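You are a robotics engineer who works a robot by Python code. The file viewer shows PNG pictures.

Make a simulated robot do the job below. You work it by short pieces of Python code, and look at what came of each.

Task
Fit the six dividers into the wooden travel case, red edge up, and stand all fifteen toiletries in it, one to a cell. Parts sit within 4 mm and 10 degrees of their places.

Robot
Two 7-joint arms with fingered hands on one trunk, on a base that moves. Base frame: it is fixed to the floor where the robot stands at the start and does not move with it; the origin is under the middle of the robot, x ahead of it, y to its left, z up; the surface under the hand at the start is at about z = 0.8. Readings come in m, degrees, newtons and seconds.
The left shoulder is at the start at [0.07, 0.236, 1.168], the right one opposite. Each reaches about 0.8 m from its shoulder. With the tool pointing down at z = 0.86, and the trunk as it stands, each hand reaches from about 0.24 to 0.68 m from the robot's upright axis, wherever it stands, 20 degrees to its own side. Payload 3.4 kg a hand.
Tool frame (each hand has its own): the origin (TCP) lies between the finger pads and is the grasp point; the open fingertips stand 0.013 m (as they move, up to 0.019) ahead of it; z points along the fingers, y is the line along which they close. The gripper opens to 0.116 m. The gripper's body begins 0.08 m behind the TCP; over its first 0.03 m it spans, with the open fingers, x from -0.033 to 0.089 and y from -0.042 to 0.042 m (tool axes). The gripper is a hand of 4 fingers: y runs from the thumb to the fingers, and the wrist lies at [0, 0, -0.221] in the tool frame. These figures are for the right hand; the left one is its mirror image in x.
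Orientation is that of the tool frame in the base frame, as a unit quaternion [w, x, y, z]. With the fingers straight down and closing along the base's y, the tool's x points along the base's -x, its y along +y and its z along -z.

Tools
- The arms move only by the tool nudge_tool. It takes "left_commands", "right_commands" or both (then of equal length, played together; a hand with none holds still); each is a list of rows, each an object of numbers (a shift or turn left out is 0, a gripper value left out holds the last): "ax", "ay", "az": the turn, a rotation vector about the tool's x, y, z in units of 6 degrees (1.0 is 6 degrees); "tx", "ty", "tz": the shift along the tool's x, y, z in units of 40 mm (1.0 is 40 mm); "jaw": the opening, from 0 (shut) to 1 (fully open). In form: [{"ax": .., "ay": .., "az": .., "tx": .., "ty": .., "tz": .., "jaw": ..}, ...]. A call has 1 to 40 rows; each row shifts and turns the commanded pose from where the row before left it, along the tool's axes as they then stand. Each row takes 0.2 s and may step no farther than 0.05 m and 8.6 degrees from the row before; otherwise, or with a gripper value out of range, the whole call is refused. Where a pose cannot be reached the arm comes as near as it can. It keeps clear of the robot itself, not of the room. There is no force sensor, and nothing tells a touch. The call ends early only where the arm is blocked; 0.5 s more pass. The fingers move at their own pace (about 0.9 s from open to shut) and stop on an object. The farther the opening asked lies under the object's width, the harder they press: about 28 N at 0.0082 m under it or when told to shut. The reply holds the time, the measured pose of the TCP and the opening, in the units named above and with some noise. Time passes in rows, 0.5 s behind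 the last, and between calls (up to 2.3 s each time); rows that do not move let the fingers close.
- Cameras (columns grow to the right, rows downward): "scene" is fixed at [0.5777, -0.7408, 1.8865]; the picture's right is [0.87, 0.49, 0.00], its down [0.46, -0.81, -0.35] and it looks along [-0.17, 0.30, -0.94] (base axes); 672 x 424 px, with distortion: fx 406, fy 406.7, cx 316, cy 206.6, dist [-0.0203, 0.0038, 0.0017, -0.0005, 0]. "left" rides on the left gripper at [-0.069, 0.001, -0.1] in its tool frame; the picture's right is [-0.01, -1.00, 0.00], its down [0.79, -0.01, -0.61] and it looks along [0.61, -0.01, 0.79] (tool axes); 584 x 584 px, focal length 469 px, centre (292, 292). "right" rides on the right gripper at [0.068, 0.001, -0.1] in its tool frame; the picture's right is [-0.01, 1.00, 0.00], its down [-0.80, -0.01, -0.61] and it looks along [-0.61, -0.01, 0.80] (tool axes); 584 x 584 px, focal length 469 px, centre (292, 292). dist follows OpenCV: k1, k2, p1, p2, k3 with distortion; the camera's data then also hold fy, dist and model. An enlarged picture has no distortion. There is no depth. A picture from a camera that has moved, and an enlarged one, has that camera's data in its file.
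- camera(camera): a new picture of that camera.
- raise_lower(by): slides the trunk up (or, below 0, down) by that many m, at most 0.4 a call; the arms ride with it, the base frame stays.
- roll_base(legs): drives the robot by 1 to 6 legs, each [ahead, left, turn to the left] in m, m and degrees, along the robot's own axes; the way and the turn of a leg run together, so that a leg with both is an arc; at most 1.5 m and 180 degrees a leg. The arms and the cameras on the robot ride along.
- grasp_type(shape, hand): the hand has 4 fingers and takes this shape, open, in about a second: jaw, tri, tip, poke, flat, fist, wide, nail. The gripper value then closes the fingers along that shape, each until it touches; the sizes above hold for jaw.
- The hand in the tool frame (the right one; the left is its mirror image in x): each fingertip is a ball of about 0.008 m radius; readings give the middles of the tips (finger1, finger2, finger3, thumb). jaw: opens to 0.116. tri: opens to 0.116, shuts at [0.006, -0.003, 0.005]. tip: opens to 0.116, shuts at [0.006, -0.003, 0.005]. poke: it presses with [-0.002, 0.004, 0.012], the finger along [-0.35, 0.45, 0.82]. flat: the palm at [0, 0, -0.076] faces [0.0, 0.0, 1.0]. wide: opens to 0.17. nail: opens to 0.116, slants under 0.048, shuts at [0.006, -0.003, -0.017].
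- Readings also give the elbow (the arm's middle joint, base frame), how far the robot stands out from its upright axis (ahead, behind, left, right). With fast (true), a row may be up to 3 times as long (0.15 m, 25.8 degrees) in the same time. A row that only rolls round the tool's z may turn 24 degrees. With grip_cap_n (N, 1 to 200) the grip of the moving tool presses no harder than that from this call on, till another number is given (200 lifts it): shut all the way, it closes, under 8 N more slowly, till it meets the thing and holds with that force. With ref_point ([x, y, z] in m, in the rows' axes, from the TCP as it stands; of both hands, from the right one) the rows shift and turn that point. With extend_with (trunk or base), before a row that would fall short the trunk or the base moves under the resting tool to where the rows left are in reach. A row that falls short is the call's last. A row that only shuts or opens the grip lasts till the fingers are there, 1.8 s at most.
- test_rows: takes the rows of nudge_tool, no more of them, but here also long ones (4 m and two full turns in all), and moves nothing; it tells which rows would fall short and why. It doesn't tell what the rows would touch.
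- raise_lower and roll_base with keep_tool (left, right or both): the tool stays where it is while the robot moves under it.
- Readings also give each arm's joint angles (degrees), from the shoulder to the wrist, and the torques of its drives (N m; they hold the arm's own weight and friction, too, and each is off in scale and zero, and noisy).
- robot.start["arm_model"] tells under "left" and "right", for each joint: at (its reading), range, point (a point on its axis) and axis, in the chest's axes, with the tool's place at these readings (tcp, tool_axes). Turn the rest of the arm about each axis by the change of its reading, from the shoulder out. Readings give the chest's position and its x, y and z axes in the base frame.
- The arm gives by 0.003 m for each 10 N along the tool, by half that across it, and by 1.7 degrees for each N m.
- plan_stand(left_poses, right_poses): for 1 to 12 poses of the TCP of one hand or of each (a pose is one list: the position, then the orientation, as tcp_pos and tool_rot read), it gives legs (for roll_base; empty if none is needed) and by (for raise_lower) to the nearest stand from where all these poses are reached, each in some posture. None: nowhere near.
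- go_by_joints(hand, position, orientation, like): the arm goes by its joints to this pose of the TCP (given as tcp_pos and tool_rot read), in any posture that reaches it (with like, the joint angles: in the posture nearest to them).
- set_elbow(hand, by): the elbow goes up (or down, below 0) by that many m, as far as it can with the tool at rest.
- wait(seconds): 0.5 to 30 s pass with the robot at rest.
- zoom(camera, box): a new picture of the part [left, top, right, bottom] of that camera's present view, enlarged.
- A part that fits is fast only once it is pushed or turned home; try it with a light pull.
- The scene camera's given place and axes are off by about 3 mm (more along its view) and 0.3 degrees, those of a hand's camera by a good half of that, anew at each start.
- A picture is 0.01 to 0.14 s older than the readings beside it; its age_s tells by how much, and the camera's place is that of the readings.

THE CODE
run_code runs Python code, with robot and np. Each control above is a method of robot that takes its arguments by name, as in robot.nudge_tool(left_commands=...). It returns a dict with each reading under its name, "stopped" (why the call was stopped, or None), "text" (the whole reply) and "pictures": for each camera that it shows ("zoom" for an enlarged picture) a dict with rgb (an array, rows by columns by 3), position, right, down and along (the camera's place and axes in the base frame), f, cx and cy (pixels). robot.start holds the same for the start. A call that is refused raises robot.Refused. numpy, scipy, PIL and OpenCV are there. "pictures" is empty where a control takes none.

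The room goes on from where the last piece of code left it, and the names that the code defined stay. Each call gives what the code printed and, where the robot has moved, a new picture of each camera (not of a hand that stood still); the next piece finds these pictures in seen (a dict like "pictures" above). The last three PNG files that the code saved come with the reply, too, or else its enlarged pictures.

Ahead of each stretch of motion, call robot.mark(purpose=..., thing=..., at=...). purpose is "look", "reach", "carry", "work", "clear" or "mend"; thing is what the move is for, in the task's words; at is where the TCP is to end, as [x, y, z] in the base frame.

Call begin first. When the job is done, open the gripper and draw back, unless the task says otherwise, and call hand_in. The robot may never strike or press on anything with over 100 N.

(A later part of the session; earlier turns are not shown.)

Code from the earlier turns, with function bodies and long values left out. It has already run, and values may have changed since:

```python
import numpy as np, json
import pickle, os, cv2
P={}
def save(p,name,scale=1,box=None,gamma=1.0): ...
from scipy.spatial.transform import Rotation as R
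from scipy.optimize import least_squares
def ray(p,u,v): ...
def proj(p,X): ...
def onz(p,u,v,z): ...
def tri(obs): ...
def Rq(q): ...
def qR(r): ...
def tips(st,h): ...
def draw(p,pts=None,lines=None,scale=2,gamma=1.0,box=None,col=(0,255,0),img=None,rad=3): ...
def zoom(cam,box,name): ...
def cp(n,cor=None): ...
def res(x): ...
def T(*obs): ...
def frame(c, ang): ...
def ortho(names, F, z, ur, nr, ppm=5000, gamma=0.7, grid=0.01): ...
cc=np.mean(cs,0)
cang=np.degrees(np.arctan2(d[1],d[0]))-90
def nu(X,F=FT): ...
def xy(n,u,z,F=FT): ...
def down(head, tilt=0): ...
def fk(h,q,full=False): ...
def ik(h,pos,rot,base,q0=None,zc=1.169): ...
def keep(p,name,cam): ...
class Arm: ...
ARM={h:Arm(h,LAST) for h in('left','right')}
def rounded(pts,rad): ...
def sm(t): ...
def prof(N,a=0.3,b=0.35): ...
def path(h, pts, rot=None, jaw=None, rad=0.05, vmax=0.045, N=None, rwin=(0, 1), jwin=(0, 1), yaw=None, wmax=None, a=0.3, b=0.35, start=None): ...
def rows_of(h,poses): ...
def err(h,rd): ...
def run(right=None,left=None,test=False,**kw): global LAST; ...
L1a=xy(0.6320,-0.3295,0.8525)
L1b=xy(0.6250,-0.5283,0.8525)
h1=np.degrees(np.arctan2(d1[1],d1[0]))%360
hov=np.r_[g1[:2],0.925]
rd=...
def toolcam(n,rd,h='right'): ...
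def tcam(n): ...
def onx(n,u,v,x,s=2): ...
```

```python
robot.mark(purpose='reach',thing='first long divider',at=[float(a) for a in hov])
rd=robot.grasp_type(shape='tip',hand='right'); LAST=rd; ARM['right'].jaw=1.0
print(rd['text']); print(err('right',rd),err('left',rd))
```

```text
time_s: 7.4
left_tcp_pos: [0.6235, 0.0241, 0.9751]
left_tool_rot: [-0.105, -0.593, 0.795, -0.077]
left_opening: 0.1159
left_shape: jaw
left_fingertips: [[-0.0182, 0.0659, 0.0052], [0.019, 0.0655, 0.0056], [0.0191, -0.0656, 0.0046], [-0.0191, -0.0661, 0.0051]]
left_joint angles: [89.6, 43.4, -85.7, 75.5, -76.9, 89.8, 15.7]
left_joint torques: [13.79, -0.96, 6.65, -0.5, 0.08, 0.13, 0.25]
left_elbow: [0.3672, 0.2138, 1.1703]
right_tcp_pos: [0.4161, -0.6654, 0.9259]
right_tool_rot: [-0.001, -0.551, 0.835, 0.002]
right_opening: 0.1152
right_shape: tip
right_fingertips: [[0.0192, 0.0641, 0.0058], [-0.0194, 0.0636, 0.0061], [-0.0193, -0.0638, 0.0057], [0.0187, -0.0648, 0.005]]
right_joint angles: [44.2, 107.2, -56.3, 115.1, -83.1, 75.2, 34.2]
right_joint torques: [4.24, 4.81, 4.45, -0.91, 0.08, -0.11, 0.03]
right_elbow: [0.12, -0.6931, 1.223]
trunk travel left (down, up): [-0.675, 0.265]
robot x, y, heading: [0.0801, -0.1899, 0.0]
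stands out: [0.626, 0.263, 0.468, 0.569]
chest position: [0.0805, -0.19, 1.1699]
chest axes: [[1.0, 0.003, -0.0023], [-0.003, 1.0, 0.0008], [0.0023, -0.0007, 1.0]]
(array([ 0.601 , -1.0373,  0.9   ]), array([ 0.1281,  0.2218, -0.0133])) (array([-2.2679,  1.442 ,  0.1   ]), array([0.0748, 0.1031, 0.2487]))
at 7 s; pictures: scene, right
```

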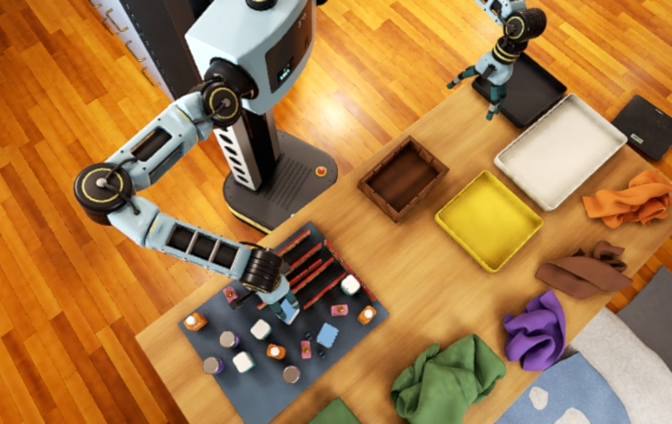

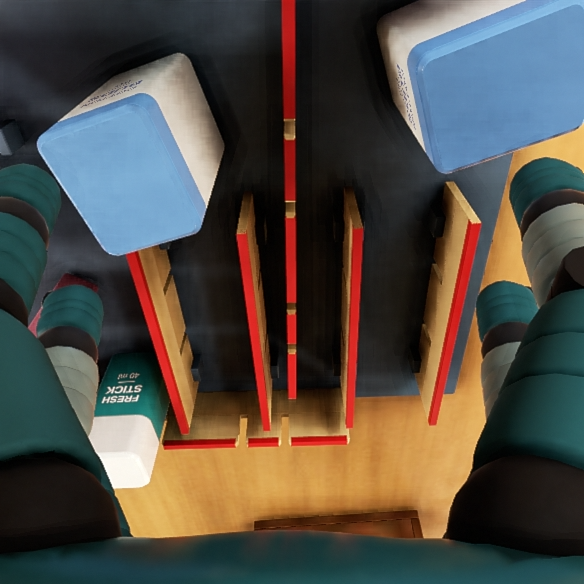

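```python
keep(seen['right'],'right3','right')
print(P['right3']['position'],P['right3']['along'])
zoom('right',[110,160,330,460],'r3a'); zoom('right',[260,160,500,460],'r3b'); zoom('right',[20,30,260,270],'r3c'); zoom('right',[360,0,584,224],'r3d')
zoom('left',[165,170,425,430],'l2a'); zoom('left',[240,220,350,290],'l2b'); zoom('left',[210,330,380,410],'l2c'); zoom('left',[210,400,460,550],'l2d')
print(P['l2a']['position'],P['left2']['position'])
save(P['l2a'],'a',2,gamma=0.6);save(P['l2b'],'b',2,gamma=0.6);save(P['l2d'],'c',2,gamma=0.8)
```

```text
[ 0.388  -0.7279  1.0264] [ 0.2391  0.5583 -0.7945]
r3a (584, 584, 3) 913.4 432.2 257.0
r3b (584, 584, 3) 913.4 120.7 257.0
r3c (584, 584, 3) 1141.8 661.9 637.5
r3d (584, 584, 3) 1223.4 -177.3 761.3
l2a (584, 584, 3) 1054.0 285.3 274.0
l2b (584, 584, 3) 2491.2 276.1 488.4
l2c (584, 584, 3) 1612.0 281.7 24.0
l2d (584, 584, 3) 1096.1 191.6 -98.1
[0.6486 0.1121 1.0549] [0.6488 0.1124 1.0553]
at 7 s; pictures: a.png, b.png, c.png
```

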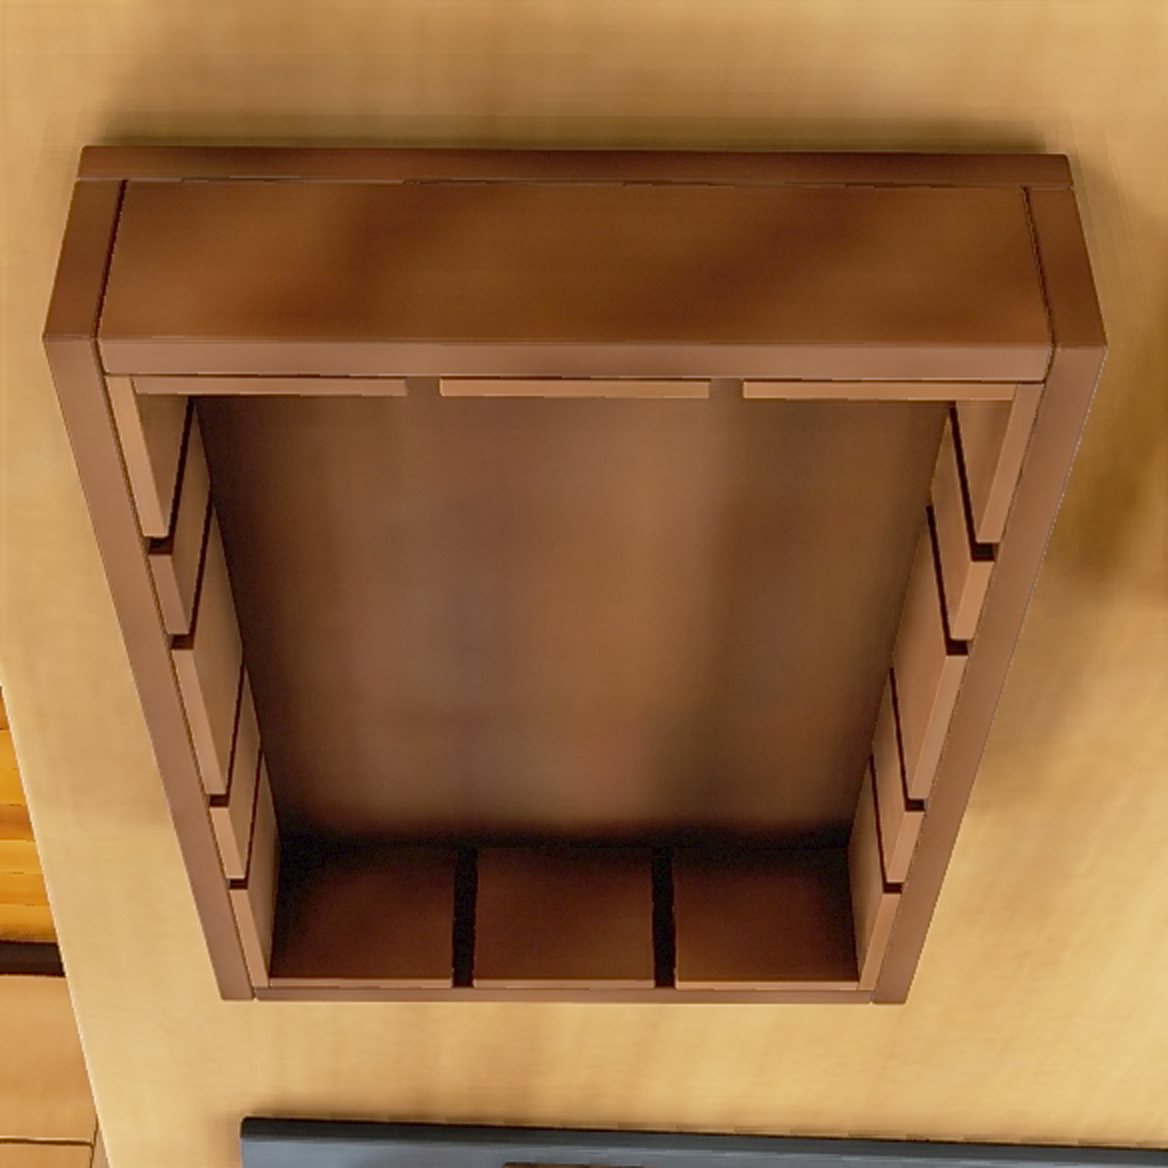

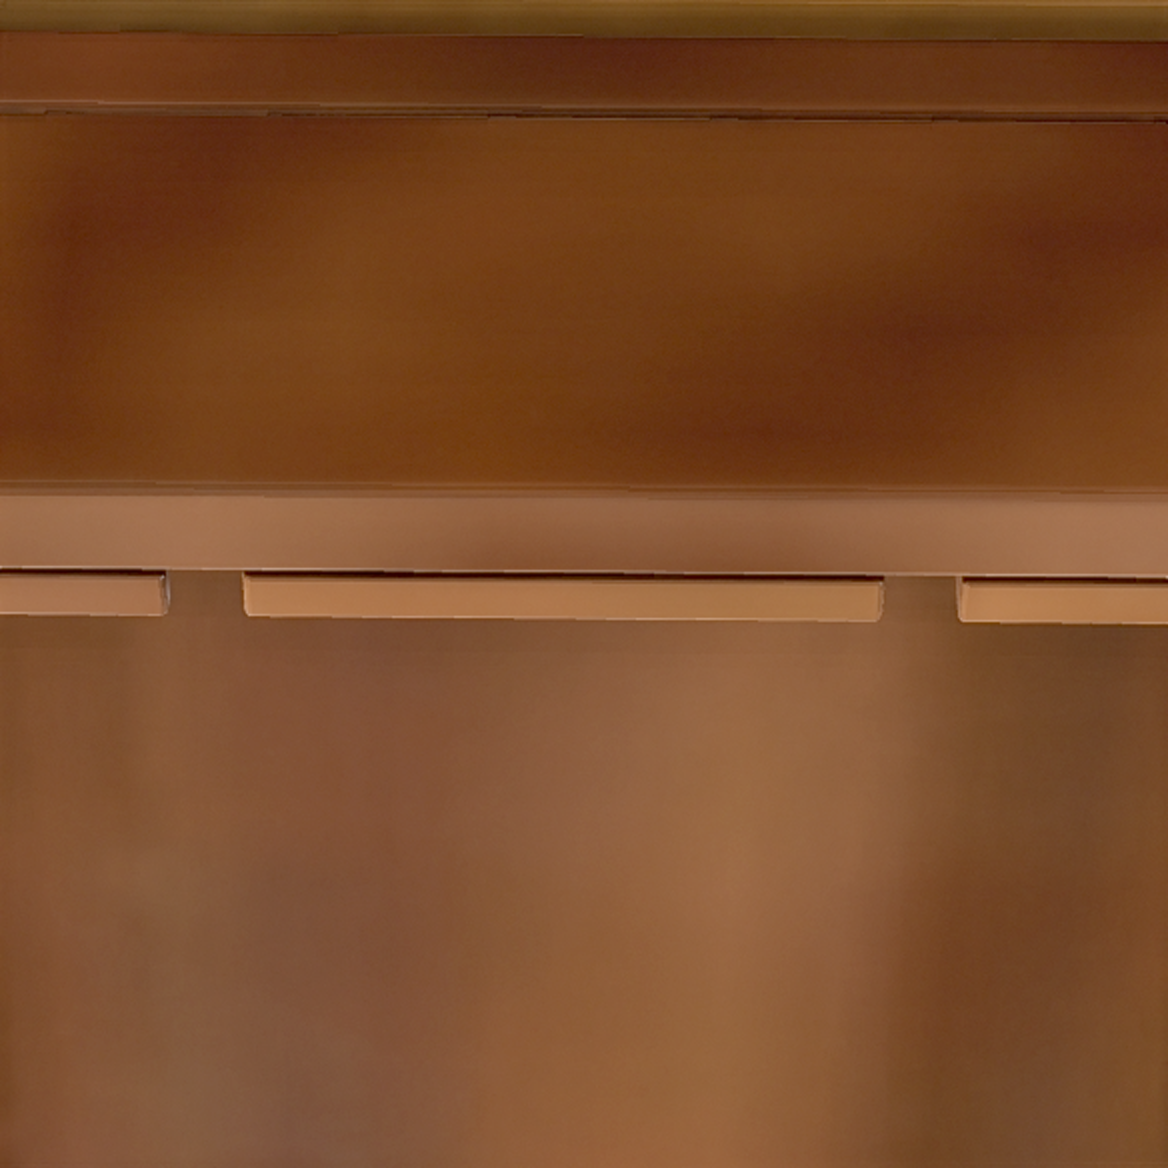

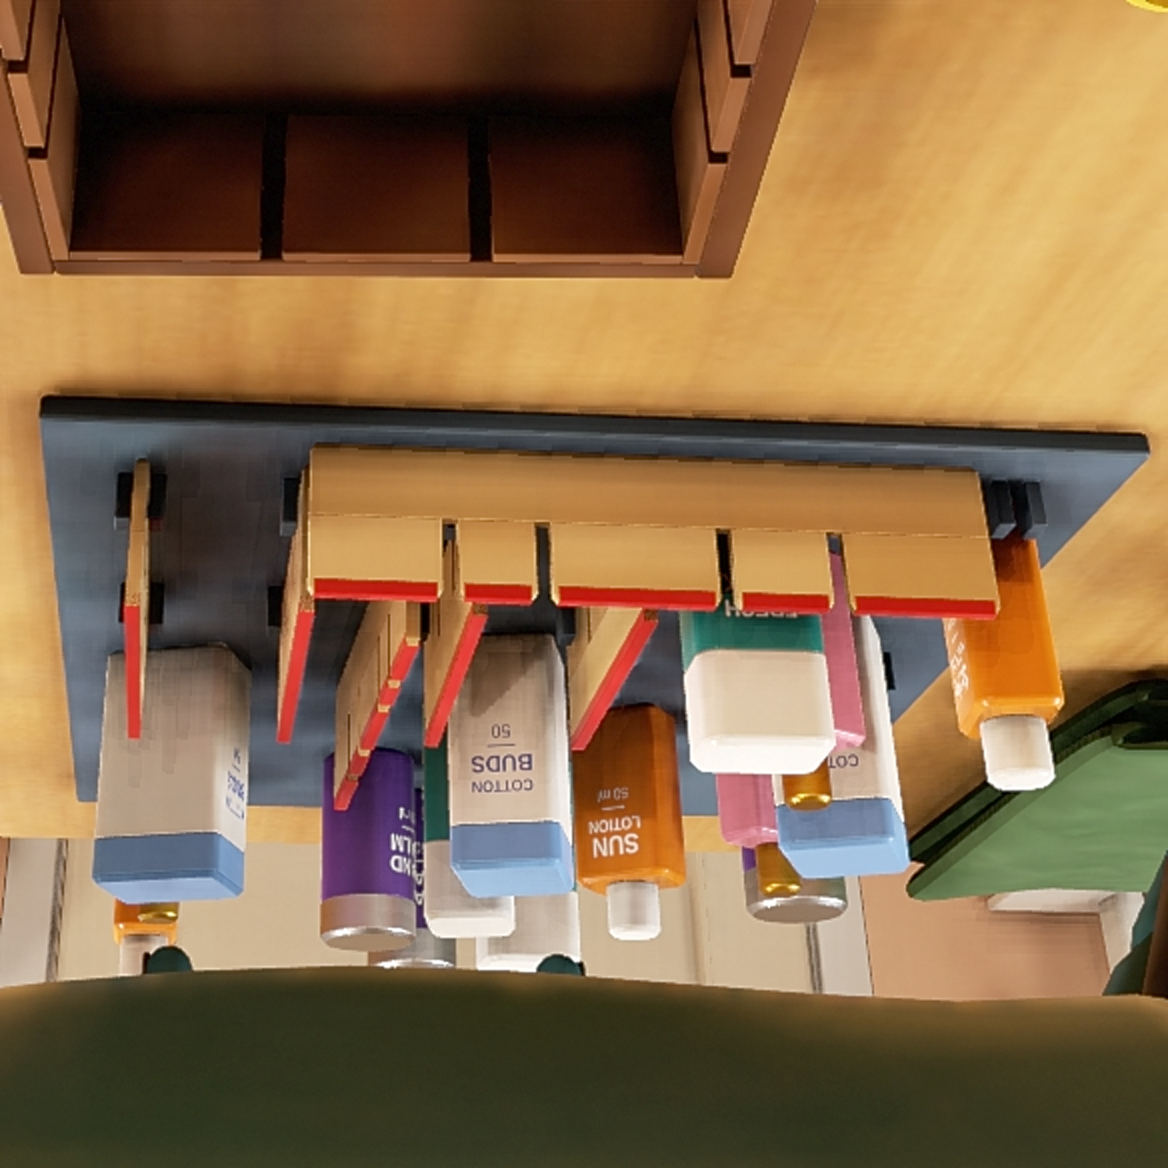

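```python
def movecam(p,c):
    A=np.c_[p['right'],p['down'],p['along']]; U,_,Vt=np.linalg.svd(A);A=U@Vt
    B=A@R.from_rotvec(c[3:]).as_matrix(); q=dict(p); q['position']=p['position']+A@c[:3]; q['right'],q['down'],q['along']=B.T; return q
def hidden(o,X,boxes,eps=0.0004):
    hid=np.zeros(len(X),bool)
    for Rm,c,hs in boxes:
        a=(o-c)@Rm; b=(X-c)@Rm; d=b-a; h=np.array(hs)-0.00005
        with np.errstate(divide='ignore',invalid='ignore'):
            t1=(-h-a)/d; t2=(h-a)/d
        tn=np.nanmax(np.minimum(t1,t2),1); tf=np.nanmin(np.maximum(t1,t2),1); L=np.linalg.norm(d,axis=1)
        hid|=(tn<tf)&(tn<1-eps/L)&(tf>0)
    return hid
def hidden_caps(o,X,caps):
    hid=np.zeros(len(X),bool); d=X-o; L=np.linalg.norm(d,axis=1); d=d/L[:,None]
    for a,b,r in caps:
        for t in np.linspace(0,1,max(2,int(np.linalg.norm(b-a)/(0.5*r))+1)):
            c=a+(b-a)*t-o; s=d@c; hid|=(s>0)&(s<L+r*0.3)&(c@c-s*s<r*r)
    return hid
_pre={}
def pre(p):
    k=id(p['rgb'])
    if k not in _pre: _pre[k]=(p['rgb'],cv2.GaussianBlur((255*(p['rgb']/255.0)**0.7).astype(np.float32),(0,0),0.7))
    return _pre[k][1]
def find_edges(p,X,Tn,w,thr=3.0):
    im=pre(p); a=proj(p,X); b=proj(p,X+Tn*1e-4); t=b-a; ln=np.linalg.norm(t,axis=1); t=t/np.maximum(ln,1e-9)[:,None]; n=np.c_[-t[:,1],t[:,0]]
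    k=np.arange(-w-1.5,w+1.51,0.5); H,W=im.shape[:2]
    pr=0
    for s in(-1.5,0,1.5):
        q=a[:,None]+n[:,None]*k[None,:,None]+t[:,None]*s-0.5
        pr=pr+cv2.remap(im,q[...,0].astype(np.float32),q[...,1].astype(np.float32),cv2.INTER_LINEAR)/3
    g=np.linalg.norm(pr[:,2:]-pr[:,:-2],axis=2); kk=k[1:-1]
    pk=(g[:,1:-1]>=g[:,:-2])&(g[:,1:-1]>g[:,2:]); sc=np.where(pk,g[:,1:-1]*np.exp(-0.5*(kk[1:-1]/(0.7*w))**2),0)
    i=sc.argmax(1)+1; r=np.arange(len(X)); g0,g1,g2=g[r,i-1],g[r,i],g[r,i+1]
    off=kk[i]+0.25*(g0-g2)/np.minimum(g0-2*g1+g2,-1e-6)
    ok=(sc.max(1)>0)&(g1>thr)&(a[:,0]>w+3)&(a[:,0]<W-w-3)&(a[:,1]>w+3)&(a[:,1]<H-w-3)
    return a+n*off[:,None],n,ok
def sample(segs,counts):
    segs=np.asarray(segs); idx=np.repeat(np.arange(len(segs)),counts); t=np.concatenate([(np.arange(c)+1)/(c+1) for c in counts])
    return idx,t
def efit(x0,sig,model,cams,ws=(0.002,0.001,0.0006,0.0004),step=0.0015,occ=None,verbose=True,xp=None,smm=0.00015,wt=1.0):
    # model(x)->(segments, boxes); cams(x)->list of pictures; sig: prior spread round xp
    x=np.array(x0,float); xp=x.copy() if xp is None else np.array(xp,float); sig=np.array(sig,float)
    segs,_=model(x); segs=np.asarray(segs); cnt=np.clip((np.linalg.norm(segs[:,1]-segs[:,0],axis=1)/step).astype(int),2,14); idx,t=sample(segs,cnt)
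    def pts(x):
        sg,bx=model(x); sg=np.asarray(sg); D=sg[idx,1]-sg[idx,0]; return sg[idx,0]+D*t[:,None],D/np.linalg.norm(D,axis=1)[:,None],bx
    for wm in ws:
        X,Tn,bx=pts(x); obs=[]
        for p in cams(x):
            z=(X-p['position'])@p['along']; v=(z>0.02)&~hidden(p['position'],X,bx)
            if occ is not None: v&=~occ(p,X)
            a=proj(p,X); H,W=p['rgb'].shape[:2]; v&=(a[:,0]>0)&(a[:,0]<W)&(a[:,1]>0)&(a[:,1]<H)
            ii=np.where(v)[0]
            if len(ii)==0: obs.append(None); continue
            mm=np.median(z[ii])/p['f']; tg,n,ok=find_edges(p,X[ii],Tn[ii],max(1.5,wm/mm))
            obs.append((ii[ok],tg[ok],n[ok],max(0.4,smm/mm),mm) if ok.any() else None)
        def f(y):
            x=xp+y*sig; X,_,_=pts(x); r=[y]
            for p,o in zip(cams(x),obs):
                if o is None: continue
                e=((proj(p,X[o[0]])-o[1])*o[2]).sum(1)/o[3]; c=max(1.0,wm/0.0006)
                r.append(wt*0.4*np.sign(e)*c*np.sqrt(np.log1p((e/c)**2)))
            return np.concatenate(r)
        s=least_squares(f,(x-xp)/sig,method='trf',x_scale='jac',max_nfev=25,diff_step=None); x=xp+s.x*sig
    X,_,_=pts(x); out=[]
    for p,o in zip(cams(x),obs):
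        if o is None: out.append(None); continue
        e=((proj(p,X[o[0]])-o[1])*o[2]).sum(1)*o[4]*1000; out.append((len(e),round(float(np.median(np.abs(e))),2)))
    sd=np.sqrt(np.diag(np.linalg.inv(s.jac.T@s.jac)))*sig
    if verbose: print('fit',out)
    return x,sd
def overlay(p,segs,boxes,scale=2,gamma=0.7,col=(0,255,0),img=None,occ=None):
    segs=np.asarray(segs); cnt=np.clip((np.linalg.norm(segs[:,1]-segs[:,0],axis=1)/0.001).astype(int),3,60); idx,t=sample(segs,cnt)
    X=segs[idx,0]+(segs[idx,1]-segs[idx,0])*t[:,None]; v=~hidden(p['position'],X,boxes)&((X-p['position'])@p['along']>0.02)
    if occ is not None: v&=~occ(p,X)
    im=draw(p,scale=scale,gamma=gamma) if img is None else img
    for a in proj(p,X[v]):
        if np.all(np.abs(a)<3000): cv2.circle(im,(int((a[0]*scale-.5)*16),int((a[1]*scale-.5)*16)),14,col,-1,cv2.LINE_AA,4)
    return im
def Rz(a): c,s=np.cos(a),np.sin(a); return np.array([[c,-s,0],[s,c,0],[0,0,1]])
# case in its own axes (n,u,z), z=0 at the rim
def case_local(d):
    On,Ou,In,Iu,lin,gw,gn,g1,g2,g3,g4,dep,hh=d; S=[];B=[]
    def box(n0,n1,u0,u1,z0,z1): B.append((np.array([n0+n1,u0+u1,z0+z1])/2,np.abs([n1-n0,u1-u0,z1-z0])/2))
    for s in(1,-1):
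        S+=[[[s*On,-Ou,0],[s*On,Ou,0]],[[-On,s*Ou,0],[On,s*Ou,0]],[[-On,s*Ou,-hh],[On,s*Ou,-hh]]]
        for s2 in(1,-1): S.append([[s*On,s2*Ou,0],[s*On,s2*Ou,-hh]])
        box(s*(In+lin),s*On,-Ou,Ou,-hh,0); box(-On,On,s*(Iu+lin),s*Ou,-hh,0)
        e=[Iu,g1+gw/2,g1-gw/2,g2+gw/2,g2-gw/2,g3+gw/2,g3-gw/2,g4+gw/2,g4-gw/2,-Iu]
        for i in range(5):
            S+=[[[s*In,e[2*i],0],[s*In,e[2*i+1],0]],[[s*In,e[2*i],-dep],[s*In,e[2*i+1],-dep]]]; box(s*In,s*(In+lin),e[2*i],e[2*i+1],-dep,0)
        for u in e[1:-1]: S+=[[[s*In,u,0],[s*(In+lin),u,0]],[[s*In,u,0],[s*In,u,-dep]]]
        e=[In,gn+gw/2,gn-gw/2,-gn+gw/2,-gn-gw/2,-In]
        for i in range(3):
            S+=[[[e[2*i],s*Iu,0],[e[2*i+1],s*Iu,0]],[[e[2*i],s*Iu,-dep],[e[2*i+1],s*Iu,-dep]]]; box(e[2*i],e[2*i+1],s*Iu,s*(Iu+lin),-dep,0)
        for n in e[1:-1]: S+=[[[n,s*Iu,0],[n,s*(Iu+lin),0]],[[n,s*Iu,0],[n,s*Iu,-dep]]]
    box(-On,On,-Ou,Ou,-hh,-dep)
    return np.array(S,float),B
def place(SB,Rm,t):
    S,B=SB; return S@Rm.T+t,[(Rm,Rm@c+t,h) for c,h in B]
d0=np.array([77,108,65.5,96.5,4,4.8,22.6,59.7,32.7,-20.3,-53.5,33,41])/1000
def mcase(x): return place(case_local(x[4:17]),Rz(x[3]),x[:3])
def ccams(x): return [cp('c1'),cp('c2')]+[movecam(cp(n),x[17:23]) for n in('l2a','l2b','l2c')]+[movecam(cp(n),x[23:29]) for n in('l1c','l1d')]
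x0=np.r_[cc,np.radians(cang),d0,np.zeros(12)]
sig=np.r_[.002,.002,.003,.01,[.001]*13,([.0015]*3+[.003]*3)*2]
im=overlay(cp('l2a'),*mcase(x0),col=(255,0,255))
x,sd=efit(x0,sig,mcase,ccams,ws=(0.003,0.002,0.001,0.0006,0.0004))
print(x[:3],np.degrees(x[3]));print(x[4:17]*1000);print(sd[4:17]*1000);print(x[17:]*1000)
C=ccams(x); save(overlay(C[2],*mcase(x)),'a'); save(overlay(C[0],*mcase(x)),'b'); save(overlay(C[5],*mcase(x)),'c'); xcase=x
```

```text
fit [(583, 0.09), (437, 0.1), (778, 0.05), (46, 0.05), (465, 0.05), (502, 0.05), (155, 0.03)]
[ 0.5562 -0.2072  0.8442] -16.766757942123157
[ 77.1166 108.0386  65.5052  96.4722   4.0001   4.8499  22.4652  59.3753  32.4216 -20.5206 -53.5007  33.5065  41.5432]
[0.0869 0.1182 0.066  0.0985 1.     0.0416 0.037  0.0838 0.0667 0.0746 0.0945 0.085  0.1494]
[ 0.4999 -0.1963  0.7651  1.5729  0.5368  1.1784  0.7441 -0.5436  0.5373 -0.8588  1.4822  3.8424]
at 7 s; pictures: a.png, b.png, c.png
```

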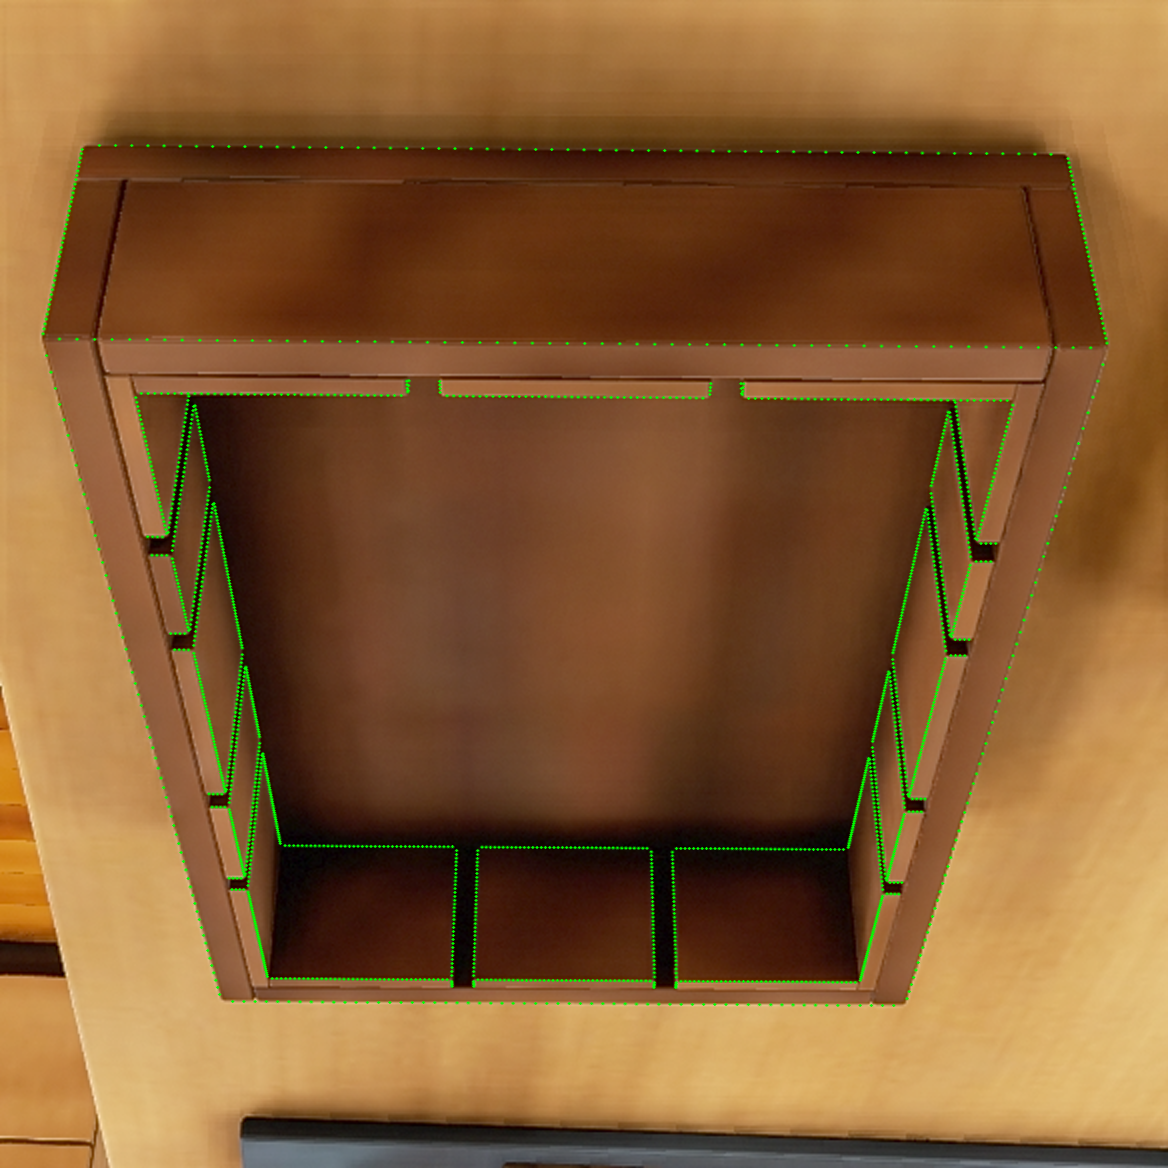

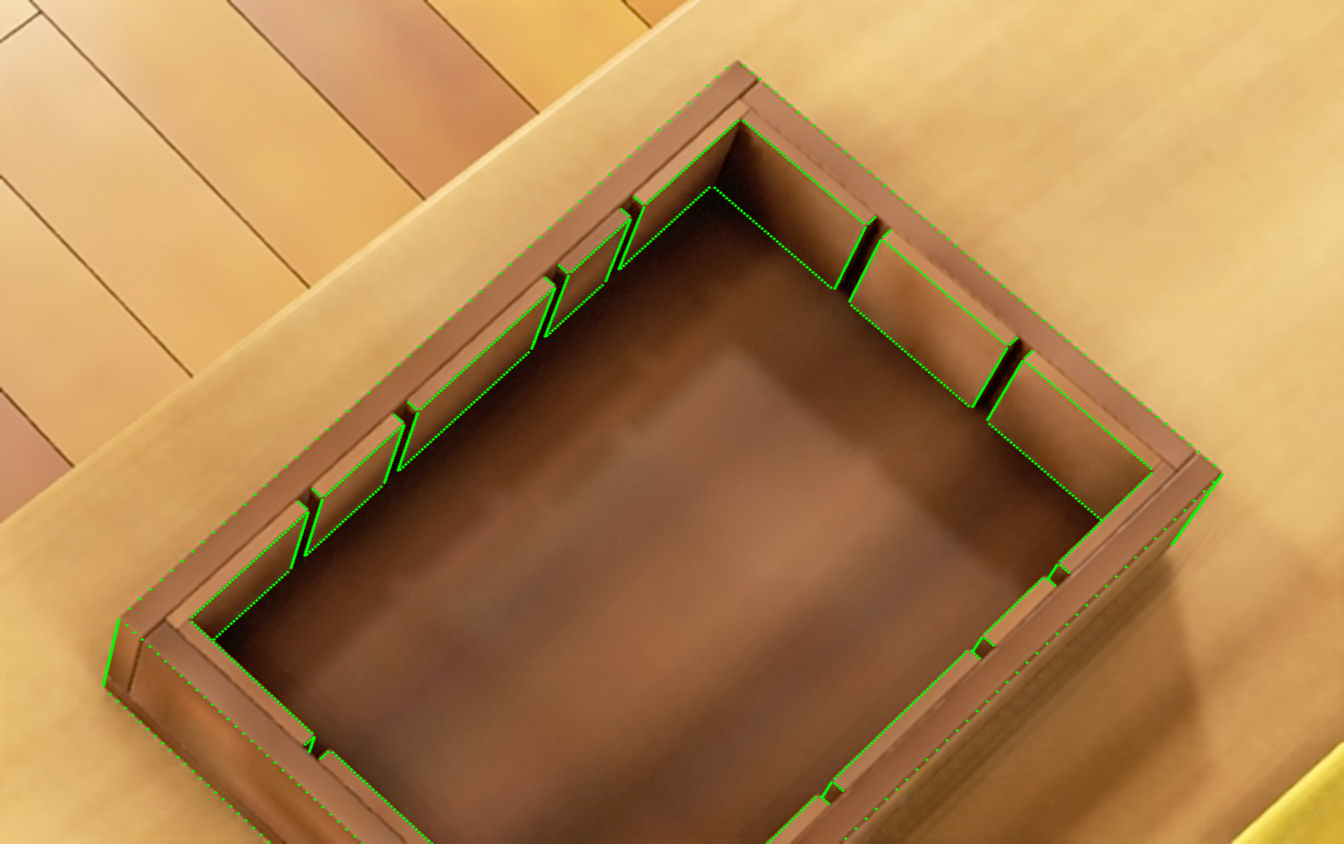

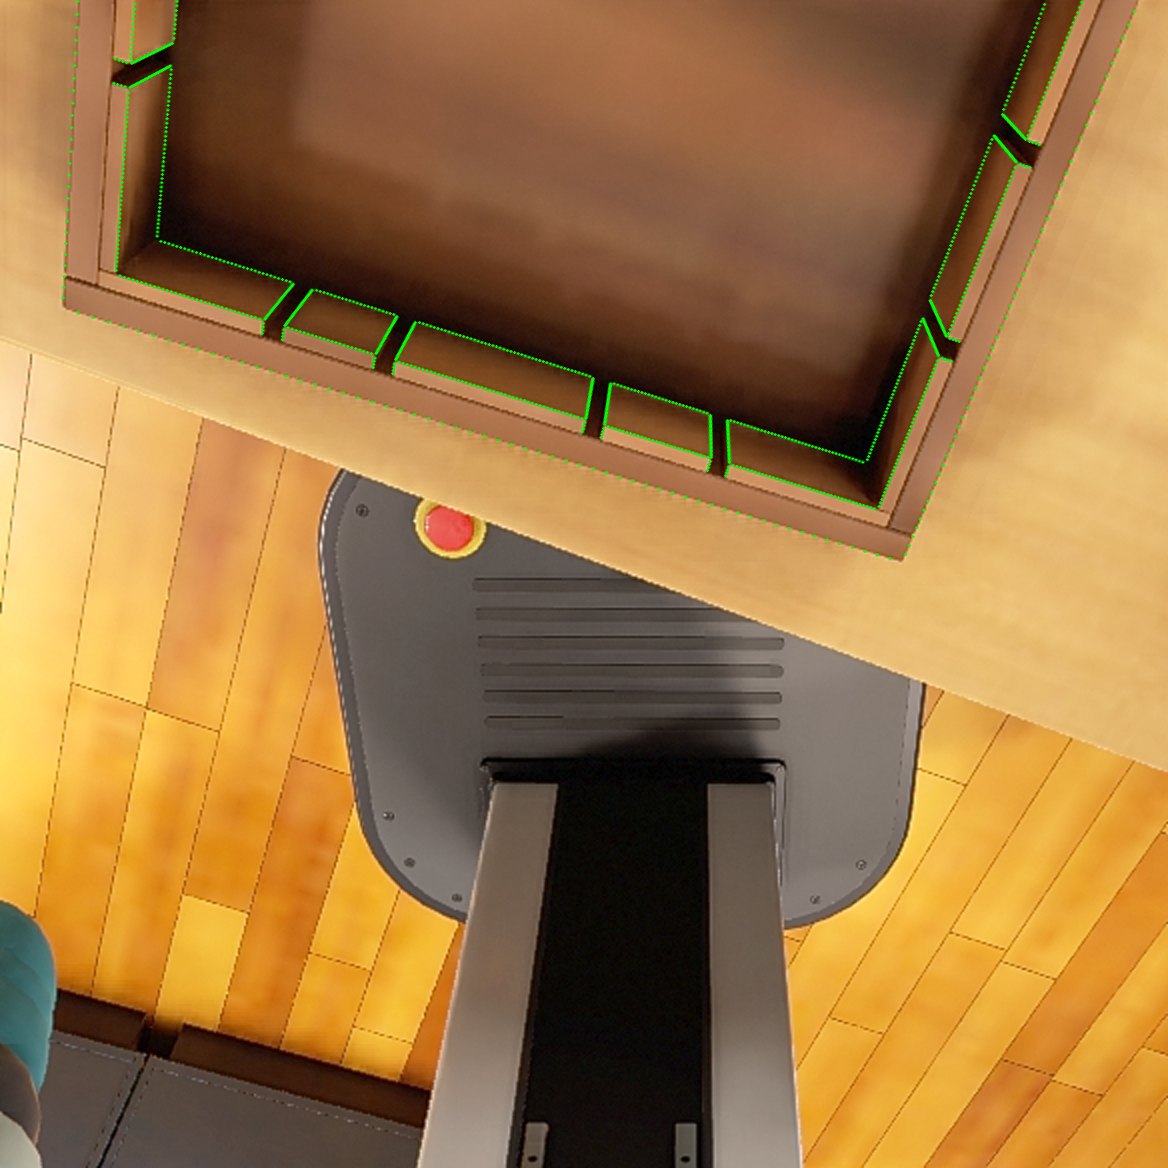

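```python
CD=np.array([77.1,108.05,65.5,96.5,4,4.8,22.5,59.5,32.5,-20.5,-53.5,33.55,41.55])/1000
GU=CD[7:11]
def div_local(kind,d):
    # axes: x across, y along (+y = the case's +u end), z=0 at the bottom
    L,t,H,rt,rh,sw,ch,sd=d; S=[];B=[]; h=t/2; r=rt/2; a=L/2
    def box(x0,x1,y0,y1,z0,z1): B.append((np.array([x0+x1,y0+y1,z0+z1])/2,np.abs([x1-x0,y1-y0,z1-z0])/2))
    sl=GU if kind=='L' else np.array([0.0225,-0.0225])
    e=[a]+[v for g in sl for v in(g+sw/2,g-sw/2)]+[-a]
    if kind=='L':
        box(-h,h,-a,a,0,H-sd)
        for s in(1,-1):
            S+=[[[s*h,-a,0],[s*h,a,0]],[[-h,s*a,0],[h,s*a,0]]]
            for y in(a,-a): S.append([[s*h,y,0],[s*h,y,H-0.004]])
            for y in e[1:-1]: S.append([[s*h,y,H-sd],[s*h,y,H-0.004]])
        for i in range(len(e)//2):
            y1,y0=e[2*i]-ch,e[2*i+1]+ch; box(-h,h,e[2*i+1],e[2*i],H-sd,H-rh); box(-r,r,y0,y1,H-rh,H)
            for s in(1,-1): S+=[[[s*r,y0,H],[s*r,y1,H]],[[s*r,y0,H-rh],[s*r,y1,H-rh]]]
            S+=[[[-r,y0,H],[r,y0,H]],[[-r,y1,H],[r,y1,H]]]
    else:
        box(-h,h,-a,a,sd,H-rh); box(-r,r,-a,a,H-rh,H)
        for s in(1,-1):
            S+=[[[s*r,-a,H],[s*r,a,H]],[[s*r,-a,H-rh],[s*r,a,H-rh]],[[-r,s*a,H],[r,s*a,H]]]
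            for y in(a,-a): S.append([[s*h,y,0.004],[s*h,y,H-0.004]])
            for y in e[1:-1]: S.append([[s*h,y,0.004],[s*h,y,sd]])
        for i in range(len(e)//2):
            y1,y0=e[2*i]-ch,e[2*i+1]+ch; box(-h,h,e[2*i+1],e[2*i],0.002,sd); box(-h,h,y0,y1,0,0.002)
            for s in(1,-1): S.append([[s*h,y0,0],[s*h,y1,0]])
            S+=[[[-h,y0,0],[h,y0,0]],[[-h,y1,0],[h,y1,0]]]
    return np.array(S,float),B
ta=np.radians(-21.13)
DV0={'L1':('L',(L1a+L1b)/2,np.radians(h1-270)),'L2':('L',xy(0.6985,-0.288,0),ta+np.pi/2-np.radians(0.4))}
for i,n in enumerate([0.5495,0.5995,0.6493,0.699]): DV0['S%d'%(i+1)]=('S',xy(n,-0.3705,0),ta)
names=list(DV0)
TOI0={'buds1':(0.564,-0.500),'buds2':(0.682,-0.476),'buds3':(0.787,-0.436),'stick1':(0.676,-0.551),'stick2':(0.708,-0.627),'stick3':(0.731,-0.316),
 'pink1':(0.561,-0.562),'pink2':(0.779,-0.497),'pink3':(0.759,-0.375),'orange1':(0.554,-0.669),'orange2':(0.7375,-0.555),'orange3':(0.811,-0.330),'balm1':(0.644,-0.627),'balm2':(0.668,-0.690),'balm3':(0.800,-0.556)}
tb=[(np.eye(3),xy(*v,0.848),np.array([0.022,0.024,0.041])) for v in TOI0.values()]
def mdiv(x):
    S=[];B=list(tb); zm=x[0]; 
    for i,n in enumerate(names):
        k=DV0[n][0]; d=np.r_[x[1] if k=='L' else x[2],x[3:10]]; q=x[10+3*i:13+3*i]
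        s,b=place(div_local(k,d),Rz(q[2]),np.array([q[0],q[1],zm])); S.append(s);B+=b
    return np.concatenate(S),B
def dcams(x):
    return [cp(n) for n in('s1','s2','s3','s4')]+[movecam(cp('r1'),x[28:34])]+[movecam(cp(n),x[34:40]) for n in('r3a','r3b','r3c')]+[movecam(movecam(cp('l2d'),xcase[17:23]),x[40:46])]+[movecam(cp('r1c'),x[46:52])]
x0=np.r_[0.8105,np.array([199.2,137.6,4,42,4.4,3,4.6,1.5,21])/1000,np.concatenate([np.r_[DV0[n][1][:2],DV0[n][2]] for n in names]),np.zeros(24)]
sig=np.r_[.002,[.001]*9,[.001,.001,.01]*6,([.0015]*3+[.003]*3)*2,[.0003]*3+[.001]*3,[.0015]*3+[.003]*3]
x,sd=efit(x0,sig,mdiv,dcams,ws=(0.002,0.0015,0.001,0.0006,0.0004),step=0.003)
print(x[0],x[1:10]*1000,sd[:10]*1000);print(x[28:].reshape(-1,6)*1000)
for i,n in enumerate(names): q=x[10+3*i:13+3*i]; print(n,q[:2],nu(q),np.degrees(q[2]))
C=dcams(x); save(overlay(C[4],*mdiv(x)),'a'); save(overlay(C[5],*mdiv(x)),'b'); save(overlay(C[8],*mdiv(x)),'c'); xdiv=x
```

```text
fit [(556, 0.06), (409, 0.09), (796, 0.07), (631, 0.06), (894, 0.07), (626, 0.05), (612, 0.07), (37, 0.03), (914, 0.19), (85, 0.02)]
0.8095794893368353 [200.0689 138.2218   4.0351  42.3132   4.289    3.7868   4.5125   1.5991  20.9995] [0.3657 0.1127 0.0844 0.0348 0.0967 0.0238 0.0553 0.0492 0.0472 1.    ]
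[[ 0.6681 -1.468  -0.2582  1.2296 -0.4801  1.3904]
 [ 0.0621 -0.0451  1.2743 -1.309  -1.2791  2.7305]
 [-0.0075 -0.0363  0.0806  0.524   0.1235  0.5885]
 [-0.1061  0.5241 -0.0827 -0.0434  0.4008  0.4106]]
L1 [ 0.4314 -0.6265] [ 0.6283 -0.4289] -23.290411871370836
L2 [ 0.5475 -0.5199] [ 0.6981 -0.2875] 68.38277047453845
S1 [ 0.3786 -0.5431] [ 0.5489 -0.3702] -21.01287296455524
S2 [ 0.4253 -0.561 ] [ 0.5989 -0.37  ] -21.015953721146694
S3 [ 0.4719 -0.5789] [ 0.6489 -0.3699] -21.0240441641134
S4 [ 0.5186 -0.5969] [ 0.6989 -0.3698] -21.056902000775864
at 7 s; pictures: a.png, b.png, c.png
```

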